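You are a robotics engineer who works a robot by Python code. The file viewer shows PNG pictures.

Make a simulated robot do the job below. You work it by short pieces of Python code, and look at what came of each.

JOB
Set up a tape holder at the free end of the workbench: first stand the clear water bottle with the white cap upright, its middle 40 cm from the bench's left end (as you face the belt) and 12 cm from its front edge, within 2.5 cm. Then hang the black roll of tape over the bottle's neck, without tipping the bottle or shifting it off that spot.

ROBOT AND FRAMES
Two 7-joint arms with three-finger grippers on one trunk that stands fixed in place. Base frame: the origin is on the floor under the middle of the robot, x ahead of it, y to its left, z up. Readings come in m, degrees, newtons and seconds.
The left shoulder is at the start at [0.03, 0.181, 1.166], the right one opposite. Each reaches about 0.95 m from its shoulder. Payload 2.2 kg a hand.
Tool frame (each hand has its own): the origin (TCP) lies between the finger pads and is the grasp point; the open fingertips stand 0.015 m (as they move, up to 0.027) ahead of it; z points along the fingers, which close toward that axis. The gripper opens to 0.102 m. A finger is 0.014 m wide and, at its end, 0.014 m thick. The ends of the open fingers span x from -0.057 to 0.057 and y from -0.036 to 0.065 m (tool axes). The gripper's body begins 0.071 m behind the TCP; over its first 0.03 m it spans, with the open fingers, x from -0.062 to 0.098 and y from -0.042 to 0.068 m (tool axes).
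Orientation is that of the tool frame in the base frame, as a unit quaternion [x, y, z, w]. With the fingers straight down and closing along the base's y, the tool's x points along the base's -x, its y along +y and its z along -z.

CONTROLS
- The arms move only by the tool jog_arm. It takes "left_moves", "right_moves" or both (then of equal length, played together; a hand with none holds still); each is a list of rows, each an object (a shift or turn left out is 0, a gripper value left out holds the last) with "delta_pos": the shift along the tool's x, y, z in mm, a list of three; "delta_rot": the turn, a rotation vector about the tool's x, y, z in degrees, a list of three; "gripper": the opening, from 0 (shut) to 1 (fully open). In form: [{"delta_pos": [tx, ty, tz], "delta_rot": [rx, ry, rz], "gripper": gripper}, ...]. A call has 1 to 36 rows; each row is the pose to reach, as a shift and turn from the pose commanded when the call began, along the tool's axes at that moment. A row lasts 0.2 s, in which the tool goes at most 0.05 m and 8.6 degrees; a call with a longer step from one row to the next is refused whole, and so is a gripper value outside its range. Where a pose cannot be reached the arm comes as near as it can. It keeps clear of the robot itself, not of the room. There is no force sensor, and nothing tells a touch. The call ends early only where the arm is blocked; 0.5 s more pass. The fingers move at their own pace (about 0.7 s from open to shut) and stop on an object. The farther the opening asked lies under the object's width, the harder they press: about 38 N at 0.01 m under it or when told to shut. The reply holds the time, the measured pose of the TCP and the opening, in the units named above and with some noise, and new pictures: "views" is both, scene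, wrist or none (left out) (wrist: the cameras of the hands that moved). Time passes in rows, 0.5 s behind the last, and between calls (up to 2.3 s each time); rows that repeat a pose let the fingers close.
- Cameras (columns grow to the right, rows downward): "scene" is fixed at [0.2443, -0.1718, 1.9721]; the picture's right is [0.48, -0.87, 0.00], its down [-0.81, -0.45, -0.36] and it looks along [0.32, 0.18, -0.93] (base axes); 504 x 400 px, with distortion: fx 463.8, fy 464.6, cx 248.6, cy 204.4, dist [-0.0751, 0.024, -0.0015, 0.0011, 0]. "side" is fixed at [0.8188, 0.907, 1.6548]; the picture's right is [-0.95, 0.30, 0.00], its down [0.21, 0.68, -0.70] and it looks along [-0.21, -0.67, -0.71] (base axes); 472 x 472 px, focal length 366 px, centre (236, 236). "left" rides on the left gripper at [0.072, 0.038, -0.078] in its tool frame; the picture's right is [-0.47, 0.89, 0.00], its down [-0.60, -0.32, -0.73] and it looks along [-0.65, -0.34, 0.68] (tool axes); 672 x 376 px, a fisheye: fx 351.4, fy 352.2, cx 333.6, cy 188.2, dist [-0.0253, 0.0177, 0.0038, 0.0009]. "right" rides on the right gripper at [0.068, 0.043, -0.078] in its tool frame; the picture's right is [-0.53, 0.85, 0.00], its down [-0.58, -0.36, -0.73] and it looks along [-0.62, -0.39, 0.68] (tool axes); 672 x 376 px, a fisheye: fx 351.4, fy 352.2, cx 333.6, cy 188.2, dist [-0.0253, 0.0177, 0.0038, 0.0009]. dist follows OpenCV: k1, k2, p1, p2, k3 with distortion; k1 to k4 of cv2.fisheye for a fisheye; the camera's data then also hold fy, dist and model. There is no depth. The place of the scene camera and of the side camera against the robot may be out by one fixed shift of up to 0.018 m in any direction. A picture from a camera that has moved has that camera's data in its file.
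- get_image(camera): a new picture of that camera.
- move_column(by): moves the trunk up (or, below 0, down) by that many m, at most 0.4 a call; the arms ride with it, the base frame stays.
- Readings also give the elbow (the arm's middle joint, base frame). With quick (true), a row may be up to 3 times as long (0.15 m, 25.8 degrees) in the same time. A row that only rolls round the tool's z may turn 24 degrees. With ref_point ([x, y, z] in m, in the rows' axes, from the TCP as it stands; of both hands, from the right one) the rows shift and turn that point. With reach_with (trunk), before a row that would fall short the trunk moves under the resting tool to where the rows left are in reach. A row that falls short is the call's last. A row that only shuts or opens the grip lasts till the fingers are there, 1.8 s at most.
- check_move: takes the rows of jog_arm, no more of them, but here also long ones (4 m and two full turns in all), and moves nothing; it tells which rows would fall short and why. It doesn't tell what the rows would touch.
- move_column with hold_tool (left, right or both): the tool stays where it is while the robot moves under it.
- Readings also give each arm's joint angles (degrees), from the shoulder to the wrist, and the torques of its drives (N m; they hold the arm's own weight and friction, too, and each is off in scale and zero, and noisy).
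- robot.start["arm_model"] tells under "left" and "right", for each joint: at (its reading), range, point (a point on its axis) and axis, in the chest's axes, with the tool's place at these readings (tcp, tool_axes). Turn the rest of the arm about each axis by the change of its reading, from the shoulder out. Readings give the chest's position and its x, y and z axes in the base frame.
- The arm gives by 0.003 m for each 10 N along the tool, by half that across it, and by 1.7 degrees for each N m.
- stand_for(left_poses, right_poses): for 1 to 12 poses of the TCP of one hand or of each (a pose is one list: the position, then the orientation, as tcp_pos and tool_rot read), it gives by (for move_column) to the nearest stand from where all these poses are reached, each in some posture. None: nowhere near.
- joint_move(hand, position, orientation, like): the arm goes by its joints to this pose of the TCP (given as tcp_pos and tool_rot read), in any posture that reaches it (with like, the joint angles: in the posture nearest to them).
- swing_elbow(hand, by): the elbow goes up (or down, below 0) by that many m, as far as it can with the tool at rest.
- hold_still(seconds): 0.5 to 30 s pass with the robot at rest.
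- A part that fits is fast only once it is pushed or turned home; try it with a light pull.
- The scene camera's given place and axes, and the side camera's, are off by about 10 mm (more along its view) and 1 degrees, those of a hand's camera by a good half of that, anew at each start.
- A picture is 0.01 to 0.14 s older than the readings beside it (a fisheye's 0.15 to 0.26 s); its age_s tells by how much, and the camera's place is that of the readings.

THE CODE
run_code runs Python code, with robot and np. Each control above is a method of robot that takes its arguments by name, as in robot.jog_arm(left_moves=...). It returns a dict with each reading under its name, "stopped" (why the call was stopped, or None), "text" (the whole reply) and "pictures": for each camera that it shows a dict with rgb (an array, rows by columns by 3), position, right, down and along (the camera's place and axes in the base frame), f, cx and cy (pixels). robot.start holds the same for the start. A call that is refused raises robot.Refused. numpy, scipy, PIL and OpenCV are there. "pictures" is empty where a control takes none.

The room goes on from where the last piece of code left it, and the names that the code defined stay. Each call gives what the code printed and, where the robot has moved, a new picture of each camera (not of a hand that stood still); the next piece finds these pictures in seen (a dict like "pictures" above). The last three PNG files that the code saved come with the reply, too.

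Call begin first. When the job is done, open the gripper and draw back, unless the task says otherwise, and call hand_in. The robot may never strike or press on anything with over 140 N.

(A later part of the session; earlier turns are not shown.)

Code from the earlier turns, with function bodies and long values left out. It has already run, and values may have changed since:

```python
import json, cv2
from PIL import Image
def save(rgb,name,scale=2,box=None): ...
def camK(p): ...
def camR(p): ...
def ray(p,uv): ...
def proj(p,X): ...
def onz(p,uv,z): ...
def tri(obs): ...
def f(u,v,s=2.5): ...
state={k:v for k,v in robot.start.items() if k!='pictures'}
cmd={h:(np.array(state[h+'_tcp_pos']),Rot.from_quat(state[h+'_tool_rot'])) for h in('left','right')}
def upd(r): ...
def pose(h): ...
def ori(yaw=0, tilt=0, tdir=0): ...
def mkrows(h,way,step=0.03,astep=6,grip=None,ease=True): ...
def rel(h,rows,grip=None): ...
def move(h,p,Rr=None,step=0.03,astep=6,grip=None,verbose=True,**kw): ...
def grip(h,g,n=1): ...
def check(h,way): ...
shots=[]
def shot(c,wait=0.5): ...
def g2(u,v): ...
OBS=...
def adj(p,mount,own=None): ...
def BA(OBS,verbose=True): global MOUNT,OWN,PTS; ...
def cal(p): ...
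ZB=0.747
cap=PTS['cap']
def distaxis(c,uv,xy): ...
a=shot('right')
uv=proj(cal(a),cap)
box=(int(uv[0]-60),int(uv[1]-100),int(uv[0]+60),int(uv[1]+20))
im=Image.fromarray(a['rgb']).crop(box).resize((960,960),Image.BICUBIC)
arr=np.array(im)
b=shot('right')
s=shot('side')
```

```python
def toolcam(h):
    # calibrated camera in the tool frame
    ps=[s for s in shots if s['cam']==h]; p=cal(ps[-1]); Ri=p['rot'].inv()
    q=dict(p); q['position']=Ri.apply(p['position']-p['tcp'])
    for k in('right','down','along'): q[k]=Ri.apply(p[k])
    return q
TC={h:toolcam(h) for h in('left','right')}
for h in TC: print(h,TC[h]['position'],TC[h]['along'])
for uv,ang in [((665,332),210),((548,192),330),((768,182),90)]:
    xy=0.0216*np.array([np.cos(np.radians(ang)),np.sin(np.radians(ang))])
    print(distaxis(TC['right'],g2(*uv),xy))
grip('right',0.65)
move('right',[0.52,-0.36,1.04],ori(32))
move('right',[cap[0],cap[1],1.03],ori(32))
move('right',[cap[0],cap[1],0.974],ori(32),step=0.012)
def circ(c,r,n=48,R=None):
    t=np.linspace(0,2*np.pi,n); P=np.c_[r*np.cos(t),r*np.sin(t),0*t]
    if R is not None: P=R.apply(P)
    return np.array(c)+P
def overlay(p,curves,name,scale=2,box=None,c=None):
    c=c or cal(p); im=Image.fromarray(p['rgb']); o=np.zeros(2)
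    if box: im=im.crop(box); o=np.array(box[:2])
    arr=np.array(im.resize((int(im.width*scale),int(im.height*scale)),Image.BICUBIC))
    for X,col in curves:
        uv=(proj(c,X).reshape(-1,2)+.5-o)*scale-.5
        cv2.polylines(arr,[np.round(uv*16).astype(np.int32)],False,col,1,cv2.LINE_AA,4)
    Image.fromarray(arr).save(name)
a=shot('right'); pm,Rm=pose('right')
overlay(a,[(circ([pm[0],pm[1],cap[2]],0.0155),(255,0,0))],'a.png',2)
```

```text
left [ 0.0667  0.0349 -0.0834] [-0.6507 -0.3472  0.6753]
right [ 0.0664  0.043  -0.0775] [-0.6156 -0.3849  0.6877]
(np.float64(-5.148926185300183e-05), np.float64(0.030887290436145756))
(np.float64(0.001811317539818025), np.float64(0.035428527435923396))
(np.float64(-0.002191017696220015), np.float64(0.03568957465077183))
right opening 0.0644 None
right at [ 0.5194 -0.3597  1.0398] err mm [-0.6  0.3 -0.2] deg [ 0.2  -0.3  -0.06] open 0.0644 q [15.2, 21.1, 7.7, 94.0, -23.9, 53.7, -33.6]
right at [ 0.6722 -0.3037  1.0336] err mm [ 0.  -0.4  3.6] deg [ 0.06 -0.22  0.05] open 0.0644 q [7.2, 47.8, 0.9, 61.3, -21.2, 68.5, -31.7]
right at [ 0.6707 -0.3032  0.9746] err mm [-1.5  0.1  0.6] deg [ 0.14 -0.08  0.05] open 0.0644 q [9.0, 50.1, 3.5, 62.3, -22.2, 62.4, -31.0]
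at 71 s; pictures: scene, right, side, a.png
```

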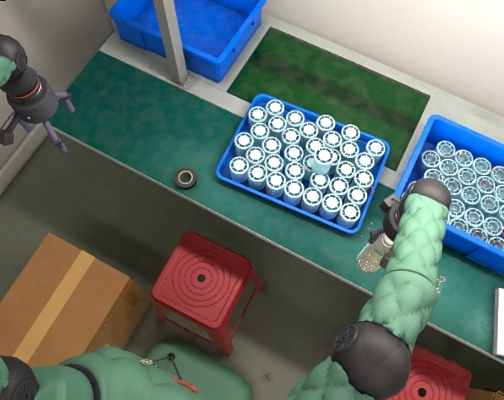

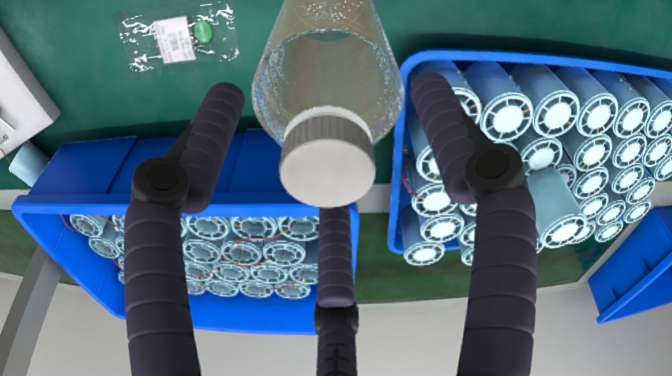

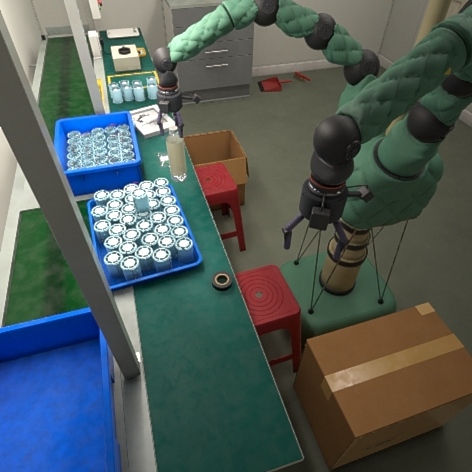

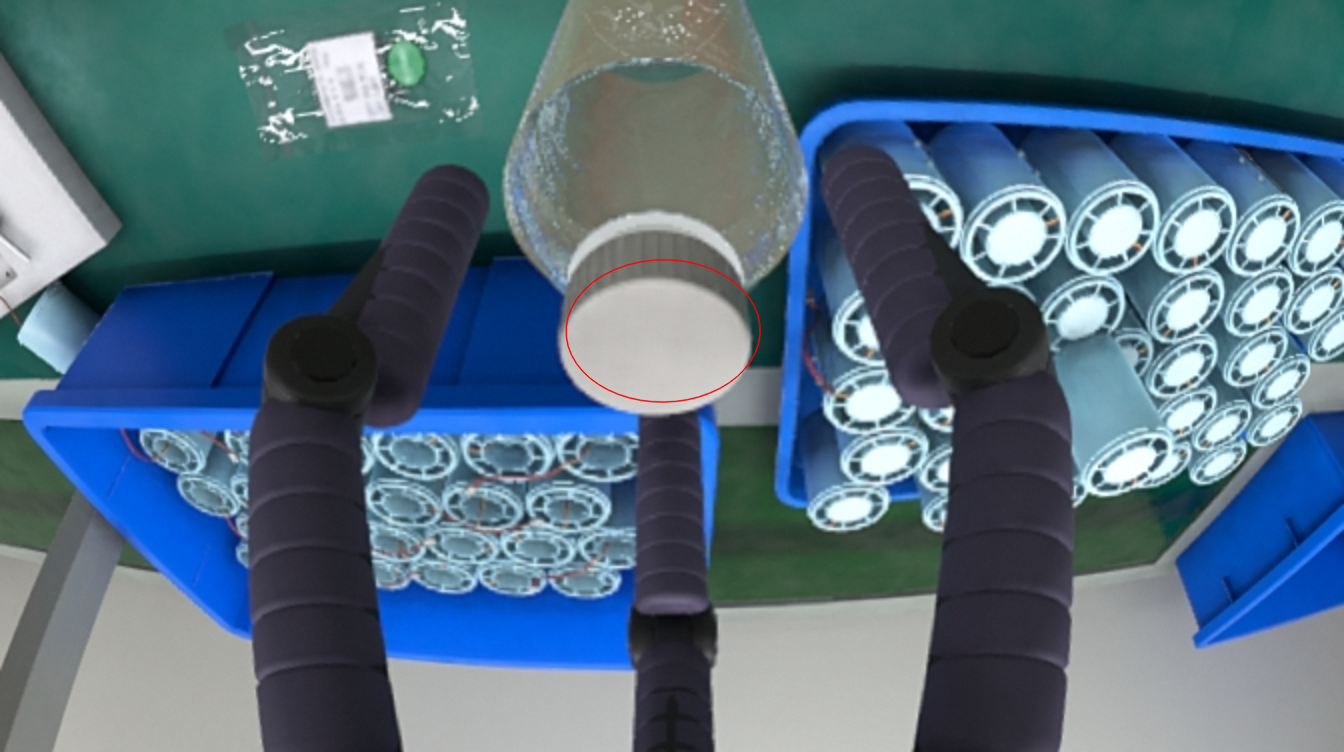

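```python
X=onz(cal(a),[g2(560,346),g2(752,346),g2(656,277),g2(656,415)],cap[2]); c=X.mean(0); print(c,c-pm,np.linalg.norm(X[0]-X[1]))
d=c-pm; d[2]=0
move('right',cmd['right'][0]+d,None)
a=shot('right'); pm,Rm=pose('right'); print(pm)
overlay(a,[(circ([pm[0],pm[1],cap[2]],0.0155),(255,0,0))],'a.png',3,(180,30,480,300))
def gripramp(h,g0,g1,n=8,hold=4):
    rows=[{'gripper':float(g)} for g in np.linspace(g0,g1,n+1)[1:]]+[{'gripper':float(g1)}]*hold
    r=upd(robot.jog_arm(**{h+'_moves':rows})); print(h,'opening',state[h+'_opening'],r['stopped'])
gripramp('right',0.65,0.36,4,1)
gripramp('right',0.36,0.18,4,3)
a=shot('right'); pm,Rm=pose('right'); print(pm,state['right_joint torques'])
overlay(a,[(circ([pm[0],pm[1],cap[2]],0.0155),(255,0,0))],'b.png',3,(180,30,480,300))
zgrip=pm[2]
move('right',cmd['right'][0]+[0,0,0.022],None,step=0.006)
a=shot('right'); pm,Rm=pose('right'); print(pm,state['right_joint torques'],state['right_opening'])
overlay(a,[(circ([pm[0],pm[1],cap[2]+pm[2]-zgrip],0.0155),(255,0,0))],'c.png',3,(180,30,480,300))
```

```text
[ 0.6733 -0.3043  0.9723] [ 0.0027 -0.0011 -0.0023] 0.03117069165380852
right at [ 0.6746 -0.3052  0.9743] err mm [-0.2 -0.7  0.3] deg [ 0.06 -0.22  0.05] open 0.0644 q [9.1, 50.7, 3.2, 61.5, -22.1, 62.8, -31.3]
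[ 0.6748 -0.305   0.9742]
right opening 0.0341 None
right opening 0.0275 None
[ 0.674  -0.3035  0.9786] [-7.82, -26.44, -13.86, -4.41, 0.13, -0.09, 0.02]
right at [ 0.6754 -0.3034  0.9968] err mm [0.6 1.1 0.8] deg [-0.22 -0.06  0.16] open 0.0275 q [8.1, 49.7, 2.6, 61.0, -22.1, 65.1, -31.1]
[ 0.6756 -0.3035  0.9969] [-8.96, -29.78, -15.99, -5.61, -0.02, -0.08, 0.01] 0.0275
at 80 s; pictures: scene, right, side, a.png, b.png, c.png
```

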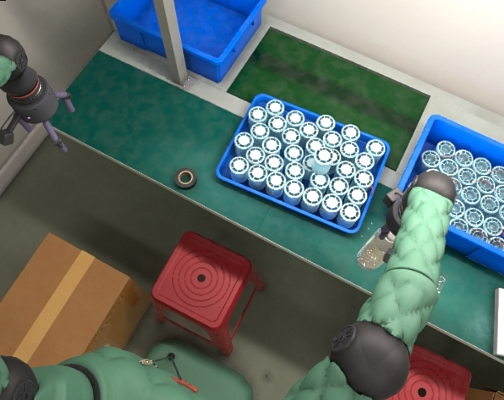

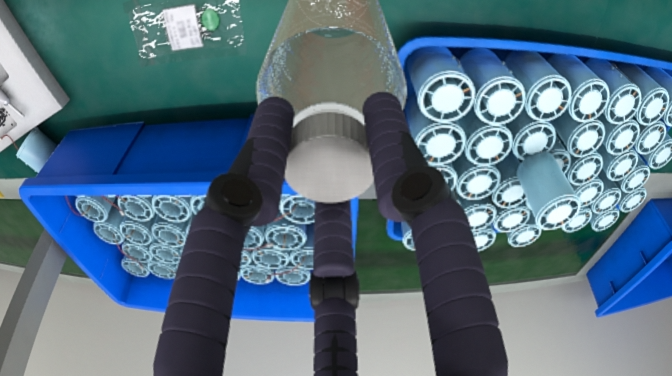

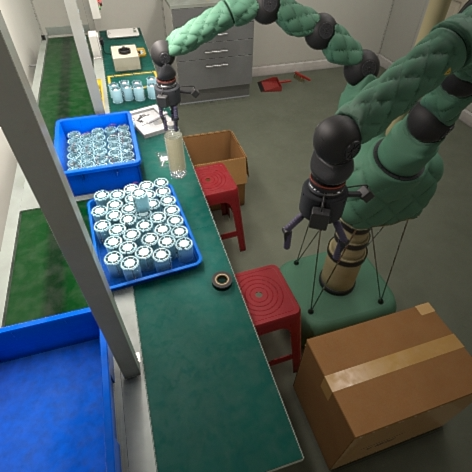

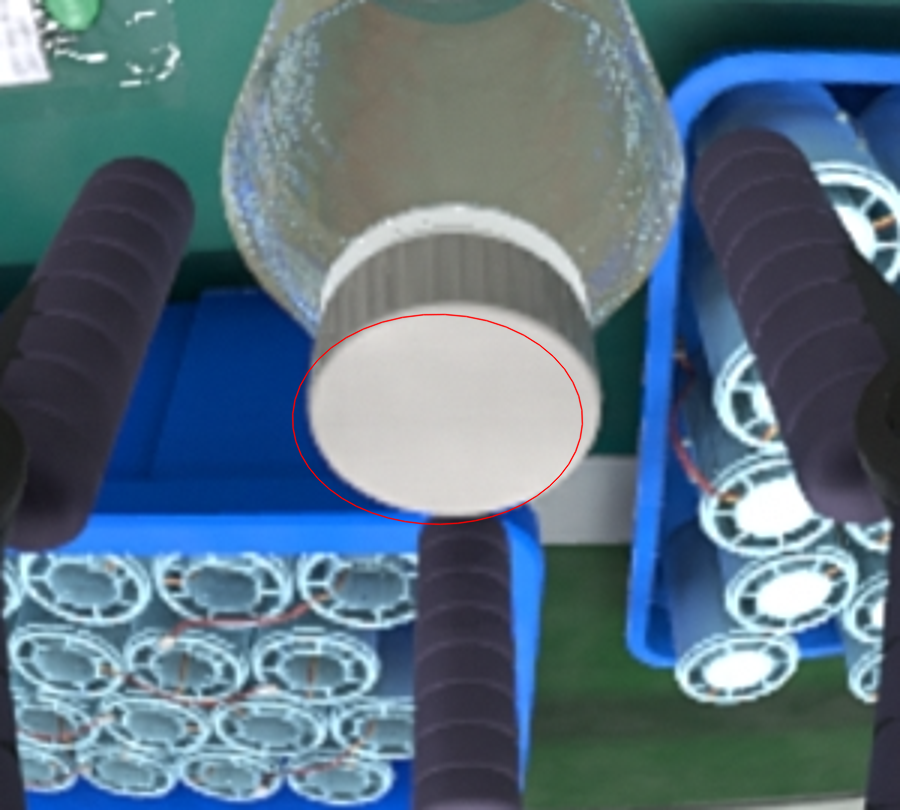

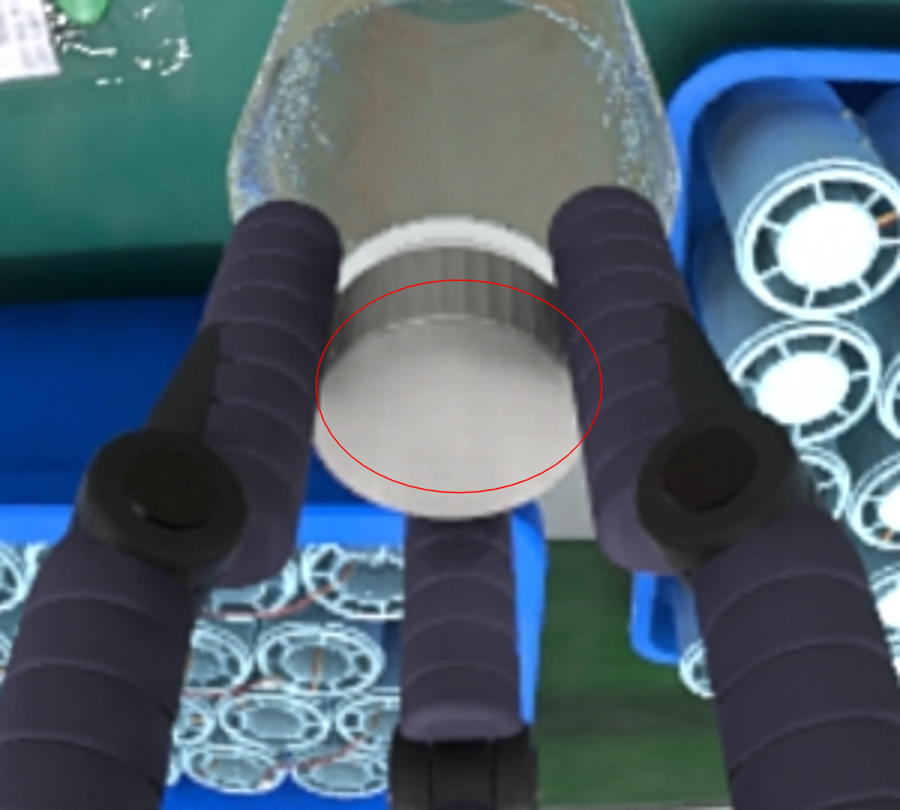

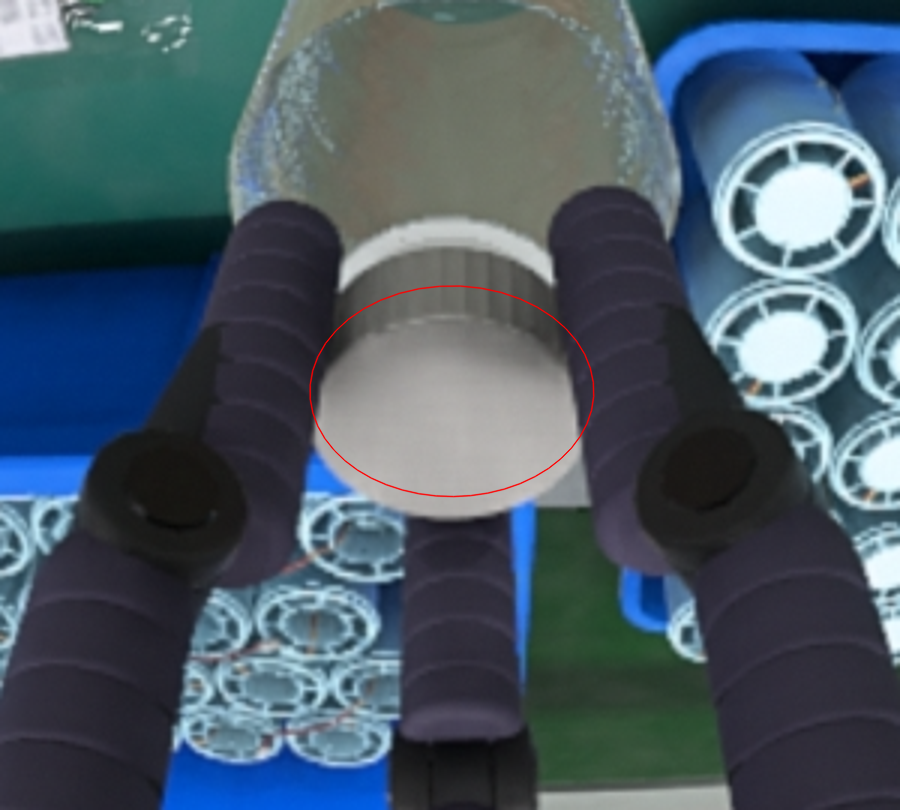

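```python
def bottle_curves(top,R=None,col=(255,0,0)):
    top=np.array(top); ax=np.array([0,0,-1.]) if R is None else R.apply([0,0,-1.])
    return [(circ(top+ax*h,r,R=R),col) for h,r in[(0,0.0155),(0.049,0.032),(0.21,0.032),(0.225,0.027)]]
s=shot('side',0); t=shot('scene',0)
top=pm-[0,0,0.003]
overlay(s,bottle_curves(top),'a.png',10,(145,110,205,195))
overlay(t,bottle_curves(top),'b.png',10,(340,215,420,285))
overlay(shots[1],bottle_curves(cap),'c.png',10,(145,110,205,195))
```

```text
at 80 s; pictures: a.png, b.png, c.png
```

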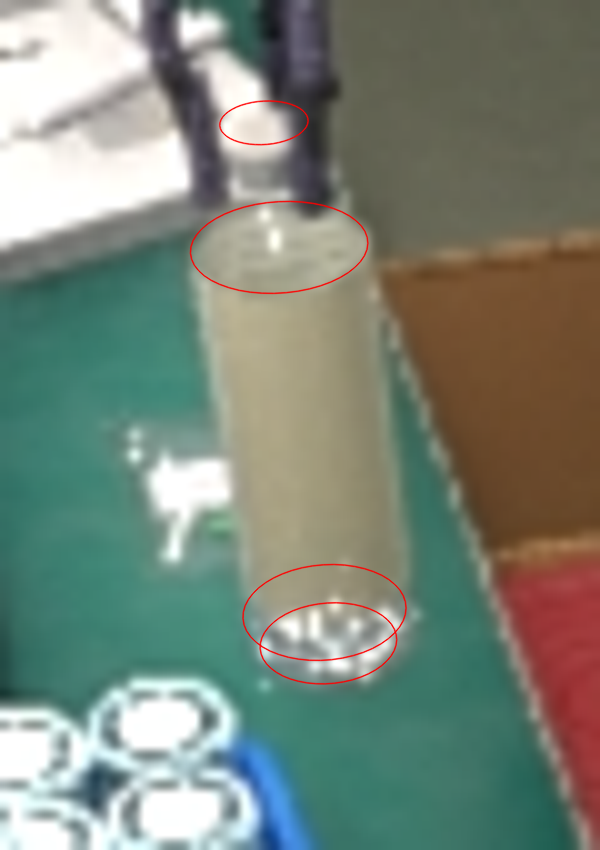

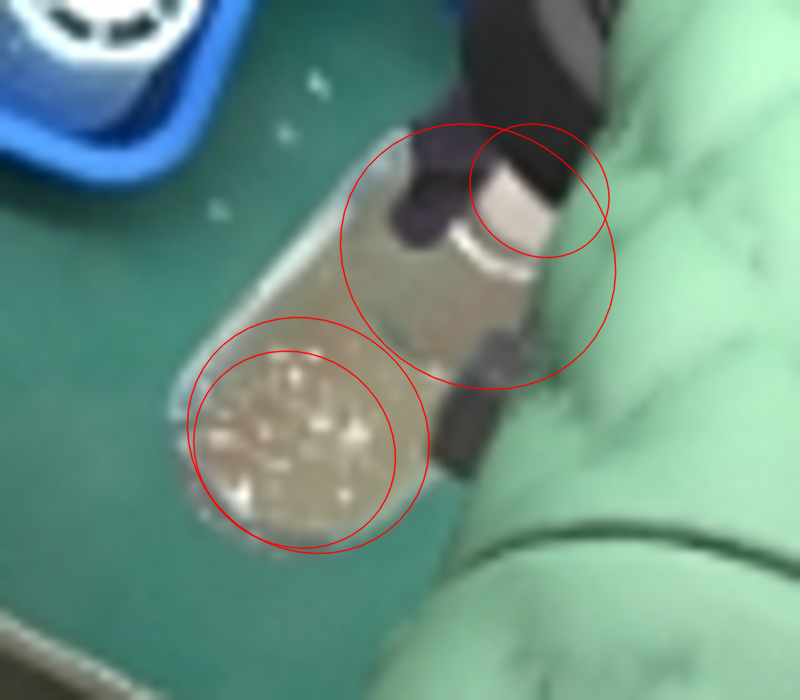

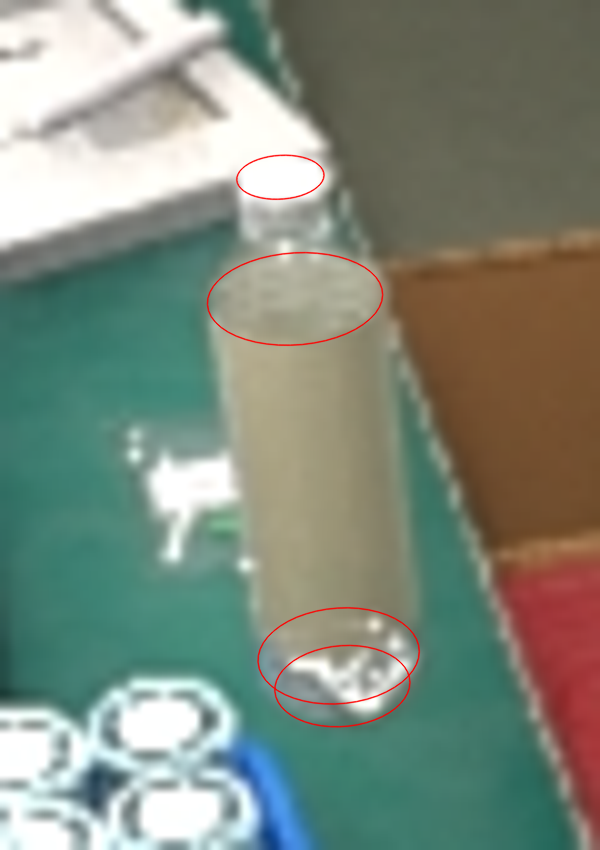

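```python
move('right',[0.648,-0.303,1.005],None,step=0.012)
move('right',[0.650,-0.08,1.005],None,step=0.018)
a=shot('right',1.0); pm,Rm=pose('right'); print(pm,state['right_opening'])
overlay(a,[(circ([pm[0],pm[1],pm[2]-0.002],0.0155),(255,0,0))],'c.png',3,(180,30,480,300))
s=shot('side',0); t=shot('scene',0)
def boxat(p,X,w,h):
    uv=proj(cal(p),X); return (int(uv[0]-w/2),int(uv[1]-h/2),int(uv[0]+w/2),int(uv[1]+h/2))
top=pm-[0,0,0.003]
foot=[(circ([pm[0],pm[1],ZB],0.032),(255,255,0))]
overlay(s,bottle_curves(top)+foot,'a.png',8,boxat(s,top-[0,0,0.12],80,110))
overlay(t,bottle_curves(top)+foot,'b.png',8,boxat(t,top-[0,0,0.12],100,100))
```

```text
right at [ 0.6471 -0.3023  1.0061] err mm [-0.9  0.7  1.1] deg [-0.22 -0.06  0.16] open 0.0275 q [8.1, 43.3, 4.9, 68.5, -22.7, 62.1, -29.7]
right at [ 0.6506 -0.0789  1.0065] err mm [0.6 1.1 1.5] deg [-0.3  -0.2   0.16] open 0.0273 q [-11.2, 48.4, 8.4, 66.6, -22.6, 62.3, -9.3]
[ 0.6507 -0.0791  1.0065] 0.0273
at 86 s; pictures: scene, right, side, c.png, a.png, b.png
```

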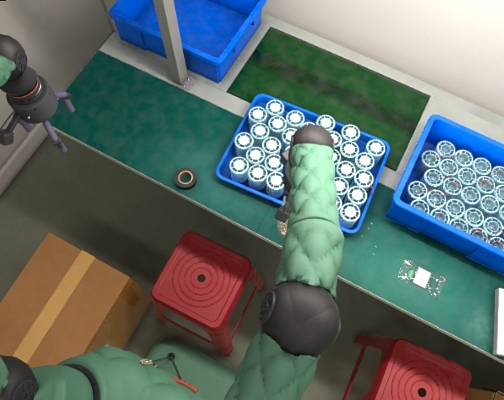

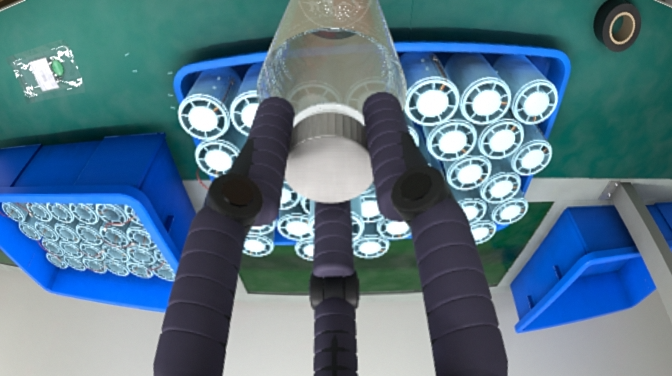

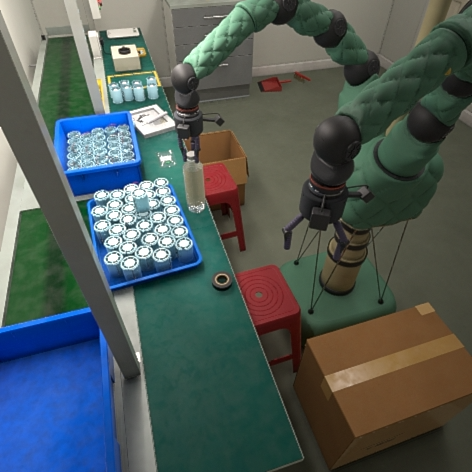

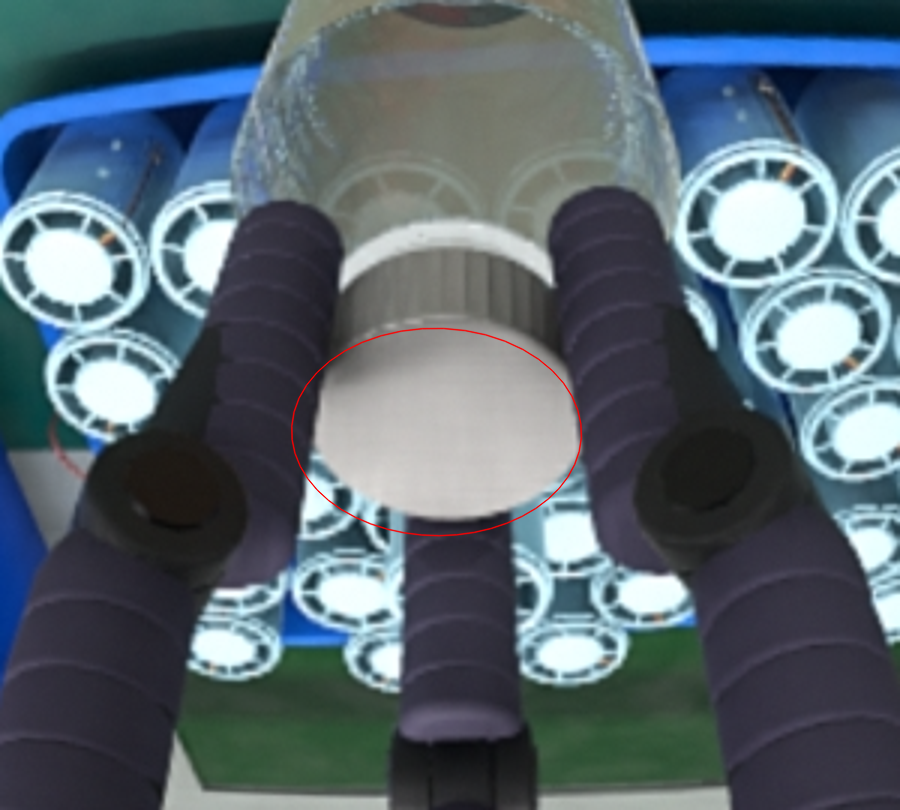

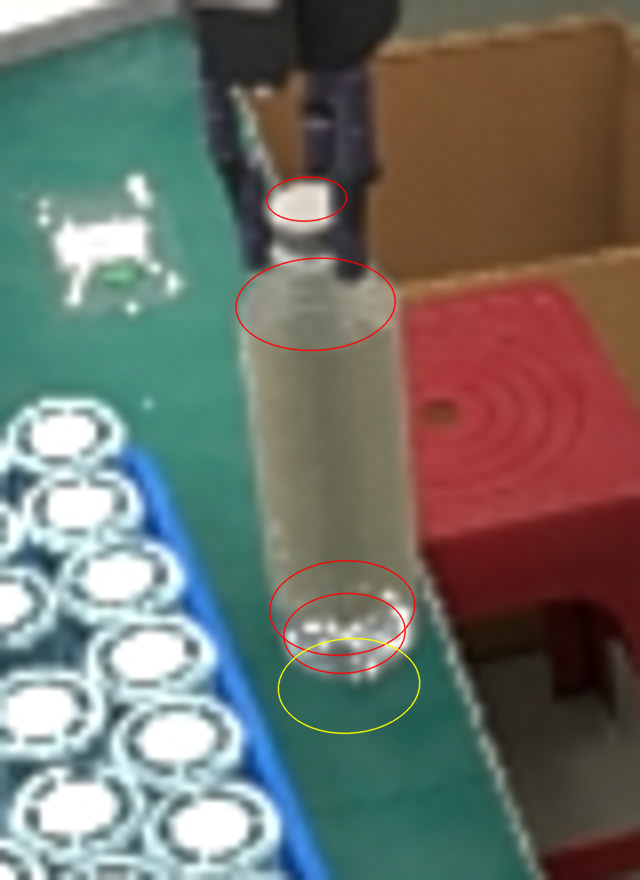

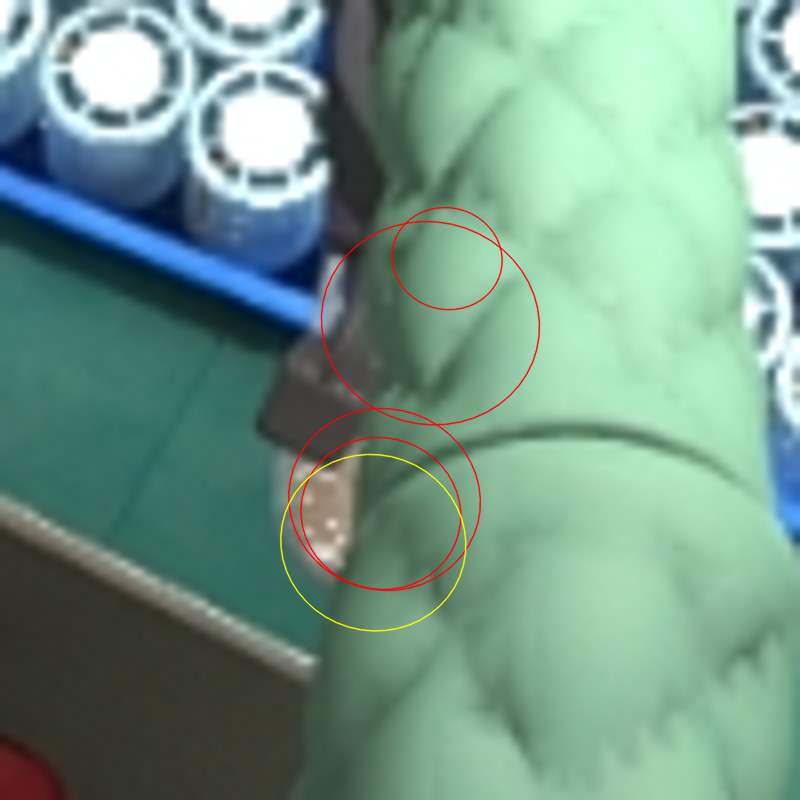

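```python
for i,p in enumerate(shots):
    if 'tcp' in p:
        Ri=p['rot'].inv(); print(i,p['cam'],Ri.apply(p['position']-p['tcp'])*1000,Ri.apply(p['along']),Ri.apply(p['right']))
r=robot.get_image(camera='right'); print(r.keys()); print(r['text'])
for k in range(4):
    r=upd(robot.hold_still(seconds=0.5)); print(r['right_tcp_pos'],r['right_tool_rot'],r['chest position'],r['right_joint torques'])
```

```text
2 left [ 72.2247  37.7445 -79.6   ] [-0.6454 -0.3425  0.6827] [-0.4681  0.8838  0.0009]
3 right [ 67.3527  44.7    -76.2654] [-0.6184 -0.3922  0.681 ] [-0.5357  0.8444 -0.0002]
4 left [ 71.5723  38.8034 -78.7309] [-0.6466 -0.3411  0.6823] [-0.4653  0.8852  0.0017]
5 left [ 70.3363  38.8514 -77.9565] [-0.6474 -0.337   0.6835] [-0.463   0.8863 -0.0015]
6 left [ 72.4946  39.3557 -78.6188] [-0.6451 -0.3407  0.6841] [-0.4666  0.8845  0.0005]
7 left [ 70.1134  38.014  -79.3452] [-0.6455 -0.3388  0.6845] [-0.4656  0.8851 -0.0011]
8 left [ 72.4325  37.6747 -78.7753] [-0.6471 -0.3396  0.6826] [-0.4643  0.8857  0.0005]
9 left [ 70.9809  37.1013 -79.4066] [-0.6477 -0.3419  0.6808] [-0.4644  0.8856  0.0031]
10 right [ 66.4965  45.3026 -78.2949] [-0.6179 -0.3917  0.6816] [-0.5344  0.8453  0.0014]
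11 right [ 66.4487  43.5017 -79.2971] [-0.6187 -0.3897  0.682 ] [-0.5328  0.8463  0.0004]
12 right [ 68.026   41.6315 -77.5251] [-0.62   -0.3901  0.6808] [-0.5333  0.8459 -0.0008]
13 right [ 66.9281  44.3245 -79.7481] [-0.6189 -0.3915  0.681 ] [-0.5345  0.8452  0.0001]
14 right [ 67.5704  45.9719 -78.0933] [-0.6181 -0.3885  0.6833] [-0.5332  0.8459 -0.0013]
15 right [ 66.176   45.0909 -79.3977] [-0.6165 -0.3897  0.6842] [-0.535   0.8448 -0.0008]
16 right [ 66.379   43.0331 -78.5   ] [-0.6168 -0.3919  0.6825] [-0.5363  0.844   0.    ]
17 right [ 67.7652  44.6803 -78.1452] [-0.6166 -0.3927  0.6824] [-0.5363  0.844   0.0011]
19 right [ 66.1759  42.5946 -80.0021] [-0.6171 -0.3892  0.6839] [-0.5348  0.845  -0.0018]
20 right [ 66.5147  44.694  -79.7058] [-0.6192 -0.3876  0.6829] [-0.5327  0.8463 -0.0026]
21 right [ 66.3224  42.3298 -78.9332] [-0.6176 -0.3903  0.6828] [-0.5333  0.846   0.0013]
22 right [ 66.7929  43.5256 -78.9939] [-0.6185 -0.3913  0.6813] [-0.5356  0.8445 -0.0011]
25 right [ 67.242   45.8186 -78.4022] [-0.6192 -0.3919  0.6806] [-0.5343  0.8453  0.0008]
dict_keys(['stopped', 'text', 'taken', 'pictures'])
taken
[0.6507, -0.0791, 1.0065] [-0.277, 0.961, -0.002, 0.0] [0.0042, 0.0015, 1.1621] [-8.44, -28.08, -15.7, -5.48, -0.07, -0.07, 0.03]
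[0.6507, -0.0791, 1.0065] [-0.277, 0.961, -0.002, 0.0] [0.0042, 0.0015, 1.1621] [-8.23, -28.02, -15.6, -5.18, 0.02, -0.09, 0.01]
[0.6507, -0.0791, 1.0064] [-0.277, 0.961, -0.002, 0.0] [0.0042, 0.0015, 1.1621] [-8.35, -27.99, -15.5, -5.45, 0.01, -0.03, -0.01]
[0.6507, -0.0791, 1.0065] [-0.277, 0.961, -0.002, 0.0] [0.0042, 0.0015, 1.1621] [-8.25, -28.12, -15.55, -5.38, 0.03, -0.07, 0.02]
at 88 s; pictures: scene, side
```

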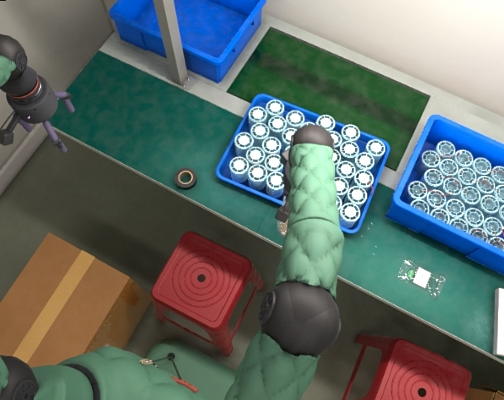

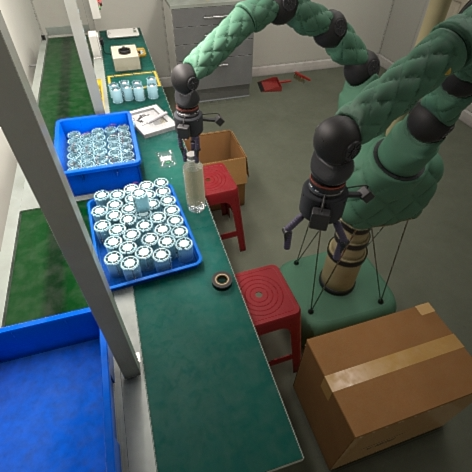

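```python
for z in (0.982,0.978,0.976,0.974):
    move('right',[0.650,-0.08,z],None,step=0.005,verbose=False); upd(robot.hold_still(seconds=0.5))
    print(z,state['right_tcp_pos'],state['right_joint torques'],state['right_opening'])
a=shot('right',0); save(a['rgb'],'c.png',3,(180,30,480,300)); pm,Rm=pose('right')
s=shot('side',0)
top=np.r_[pm[:2],cap[2]]
overlay(s,bottle_curves(top),'a.png',8,boxat(s,top-[0,0,0.12],80,110))
```

```text
0.982 [0.649, -0.0786, 0.9833] [-8.62, -28.61, -15.74, -5.29, 0.0, -0.05, 0.0] 0.0273
0.978 [0.6503, -0.0782, 0.9795] [-8.51, -28.39, -15.61, -5.26, -0.01, -0.03, 0.0] 0.0273
0.976 [0.6504, -0.077, 0.9776] [-8.28, -27.68, -15.28, -4.89, -0.06, -0.01, 0.02] 0.0273
0.974 [0.6507, -0.0766, 0.9775] [-7.81, -25.29, -14.02, -4.84, -0.06, -0.17, -0.03] 0.0273
at 94 s; pictures: scene, right, side, c.png, a.png
```

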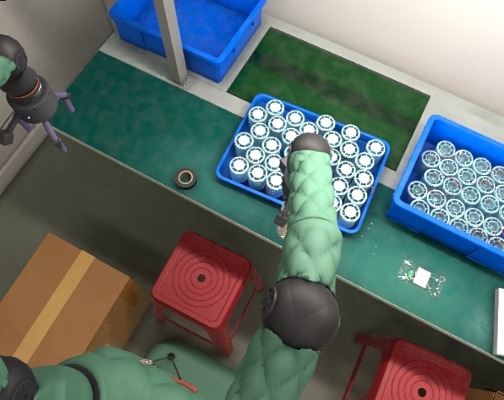

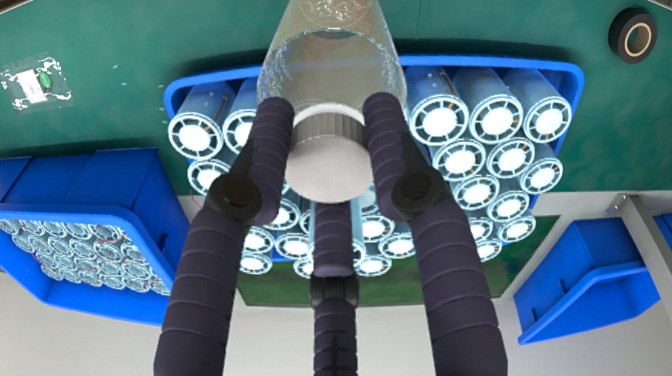

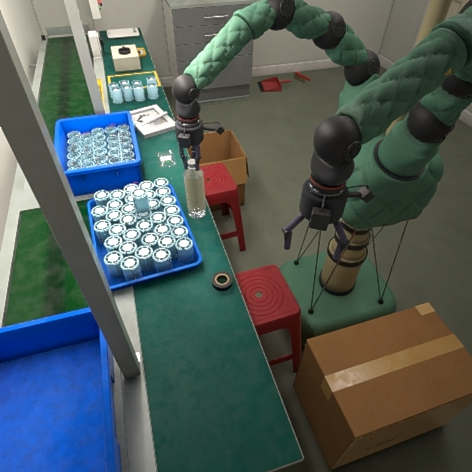

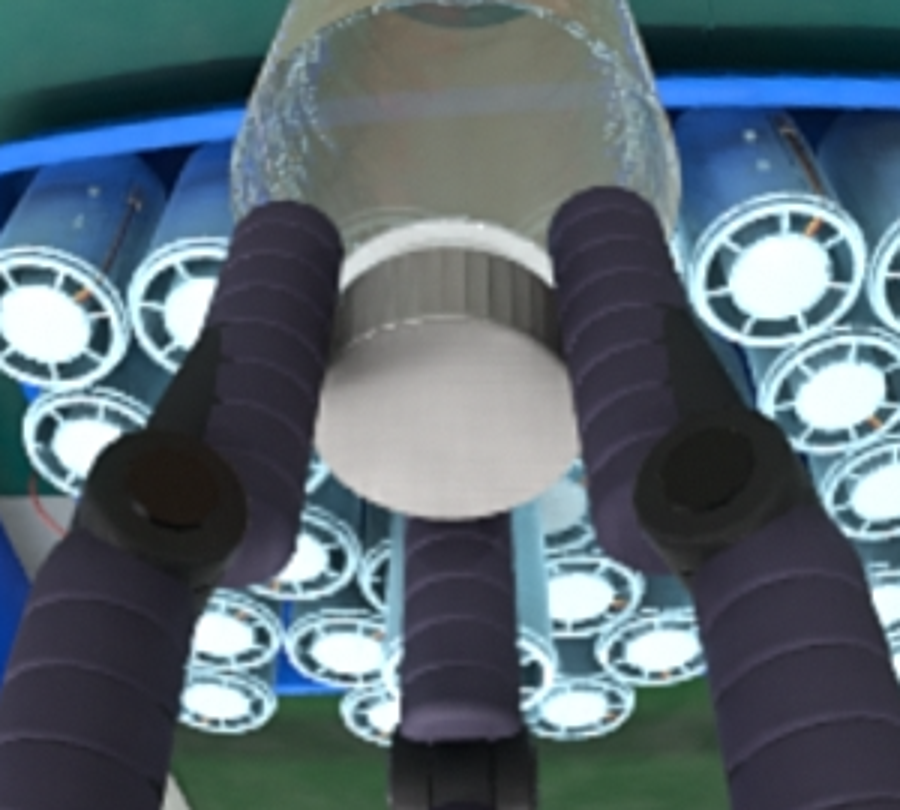

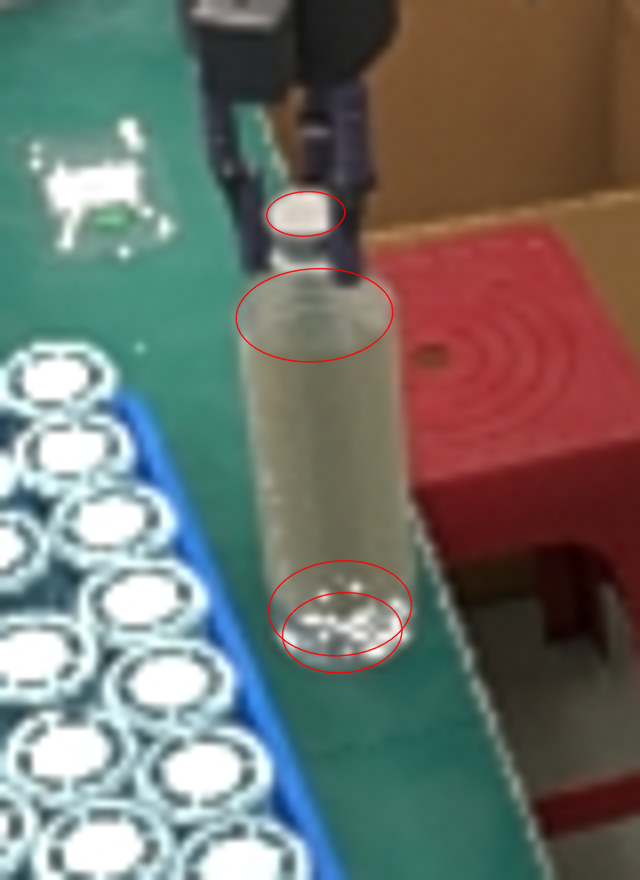

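```python
move('right',[0.650,-0.079,0.9755],None,step=0.005)
gripramp('right',0.18,0.42,6,2)
gripramp('right',0.42,0.7,3,2)
a=shot('right',1.0); save(a['rgb'],'a.png',2)
move('right',[0.650,-0.08,1.05],None,step=0.015)
a=shot('right'); save(a['rgb'],'b.png',2); iR=len(shots)-1
move('right',[0.50,-0.42,1.12],ori(15))
```

```text
right at [ 0.6504 -0.0765  0.9775] err mm [0.4 2.5 2. ] deg [-0.33 -0.09  0.05] open 0.0273 q [-10.4, 49.9, 9.7, 66.6, -23.4, 59.4, -8.7]
right opening 0.0413 None
right opening 0.0687 None
right at [ 0.6493 -0.0783  1.0506] err mm [-0.7  1.7  0.6] deg [-0.25  0.05  0.05] open 0.0687 q [-12.6, 46.5, 6.9, 65.1, -21.5, 67.4, -10.2]
right at [ 0.4992 -0.4207  1.1208] err mm [-0.8 -0.7  0.8] deg [ 0.37 -0.18  0.17] open 0.0687 q [19.2, 15.2, 6.8, 87.9, -20.6, 64.6, -26.3]
at 107 s; pictures: scene, right, side, a.png, b.png
```

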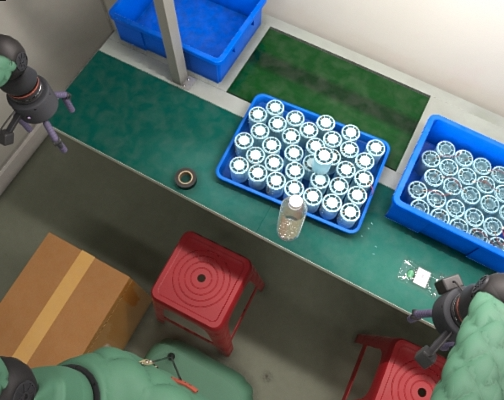

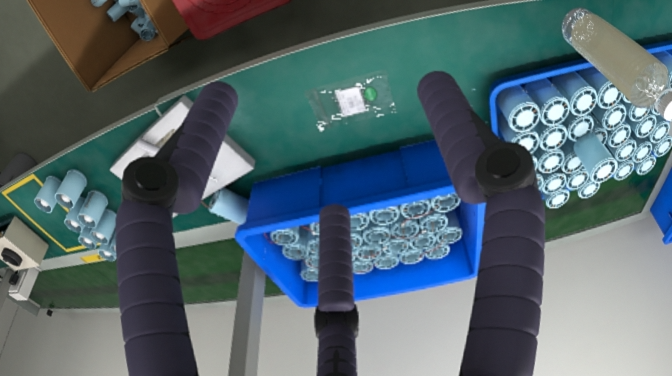

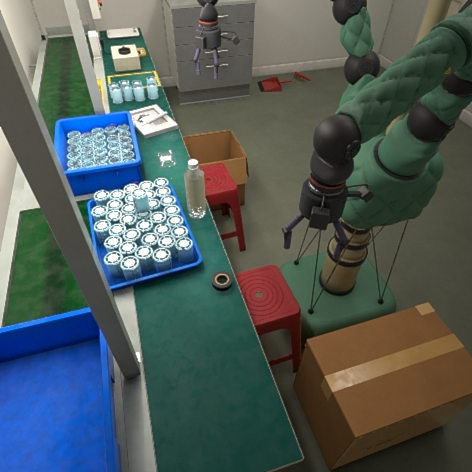

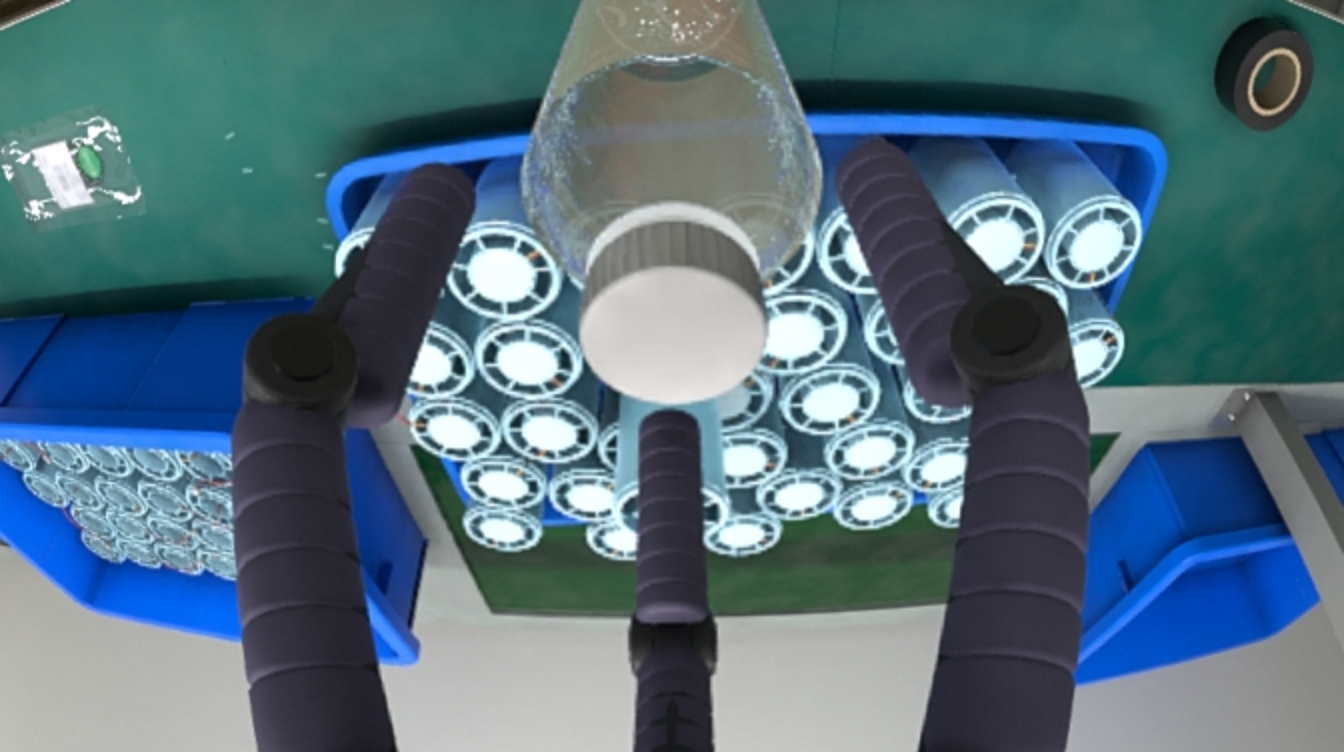

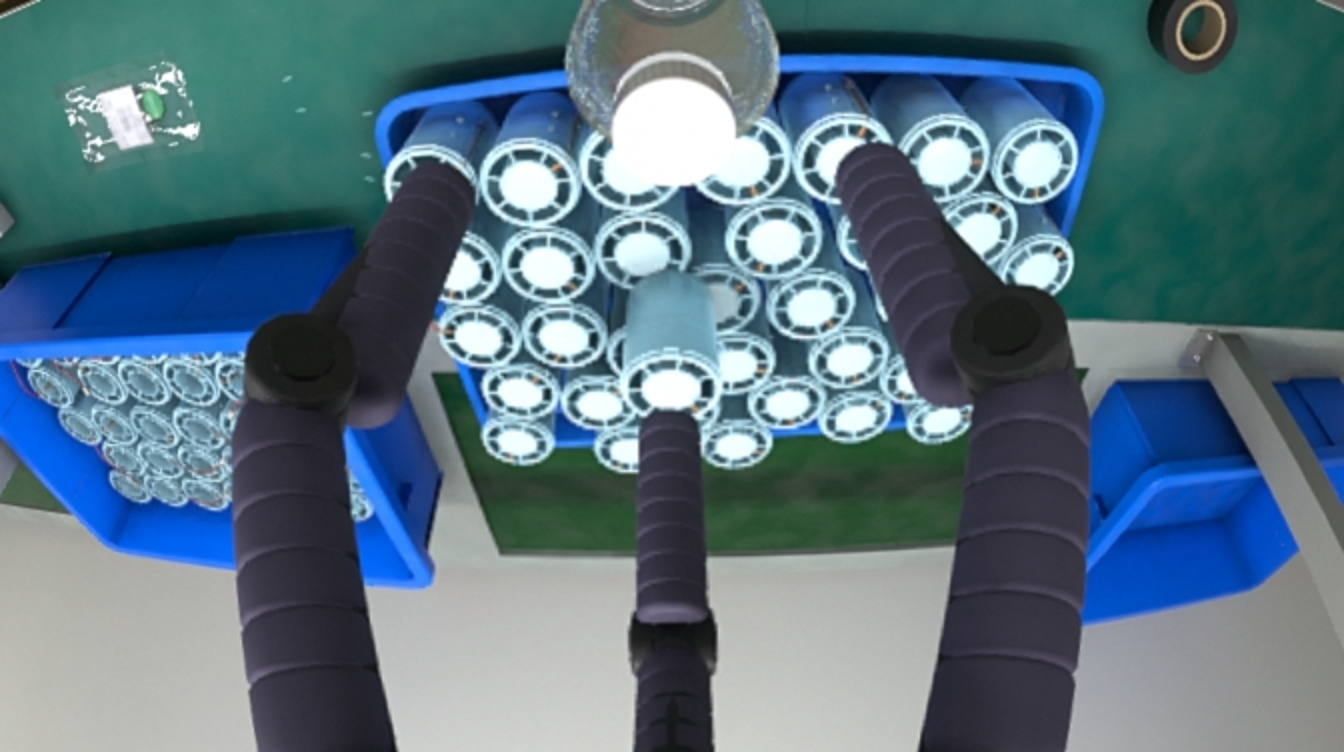

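```python
cap2=onz(cal(iR-1),g2(673,334),cap[2]); print(cap2, onz(cal(iR),g2(674,131),cap[2]))
TGT=np.array([0.7205,0.3515])
print(check('left',[(np.array([cap2[0],cap2[1],1.04]),ori(28)),(np.array([cap2[0],cap2[1],0.977]),ori(28)),(np.array([cap2[0],cap2[1],1.03]),ori(28)),(np.array([0.64,0.24,1.03]),ori(28)),(np.r_[TGT,1.03],ori(28)),(np.r_[TGT,0.975],ori(28)),(np.r_[TGT,1.06],ori(28))]))
grip('left',0.65)
move('left',[0.56,0.10,1.08],ori(28))
move('left',[0.60,-0.076,1.05],ori(28)); a=shot('left'); save(a['rgb'],'a.png',2); print(len(shots)-1)
move('left',[cap2[0],cap2[1],1.02],ori(28)); a=shot('left');print(len(shots)-1)
overlay(a,[(circ(cap2,0.0155),(255,0,0))],'b.png',2)
```

```text
[ 0.6484 -0.075   0.9723] [ 0.6507 -0.0756  0.9723]
every row is in reach
left opening 0.0642 None
left at [0.5569 0.0994 1.0829] err mm [-3.1 -0.6  2.9] deg [ 0.06  0.25 -0.34] open 0.0642 q [-13.6, 25.0, 18.1, 82.2, -22.3, 61.4, 53.2]
left at [ 0.5957 -0.0753  1.0524] err mm [-4.3  0.7  2.4] deg [ 0.19  0.17 -0.34] open 0.0642 q [-26.5, 47.1, 14.7, 61.7, -19.5, 67.0, 63.5]
32
left at [ 0.646  -0.0741  1.023 ] err mm [-2.4  0.9  3. ] deg [ 0.08  0.14 -0.46] open 0.0642 q [-23.7, 58.4, 10.4, 50.1, -19.4, 70.5, 59.3]
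33
at 117 s; pictures: scene, left, side, a.png, b.png
```

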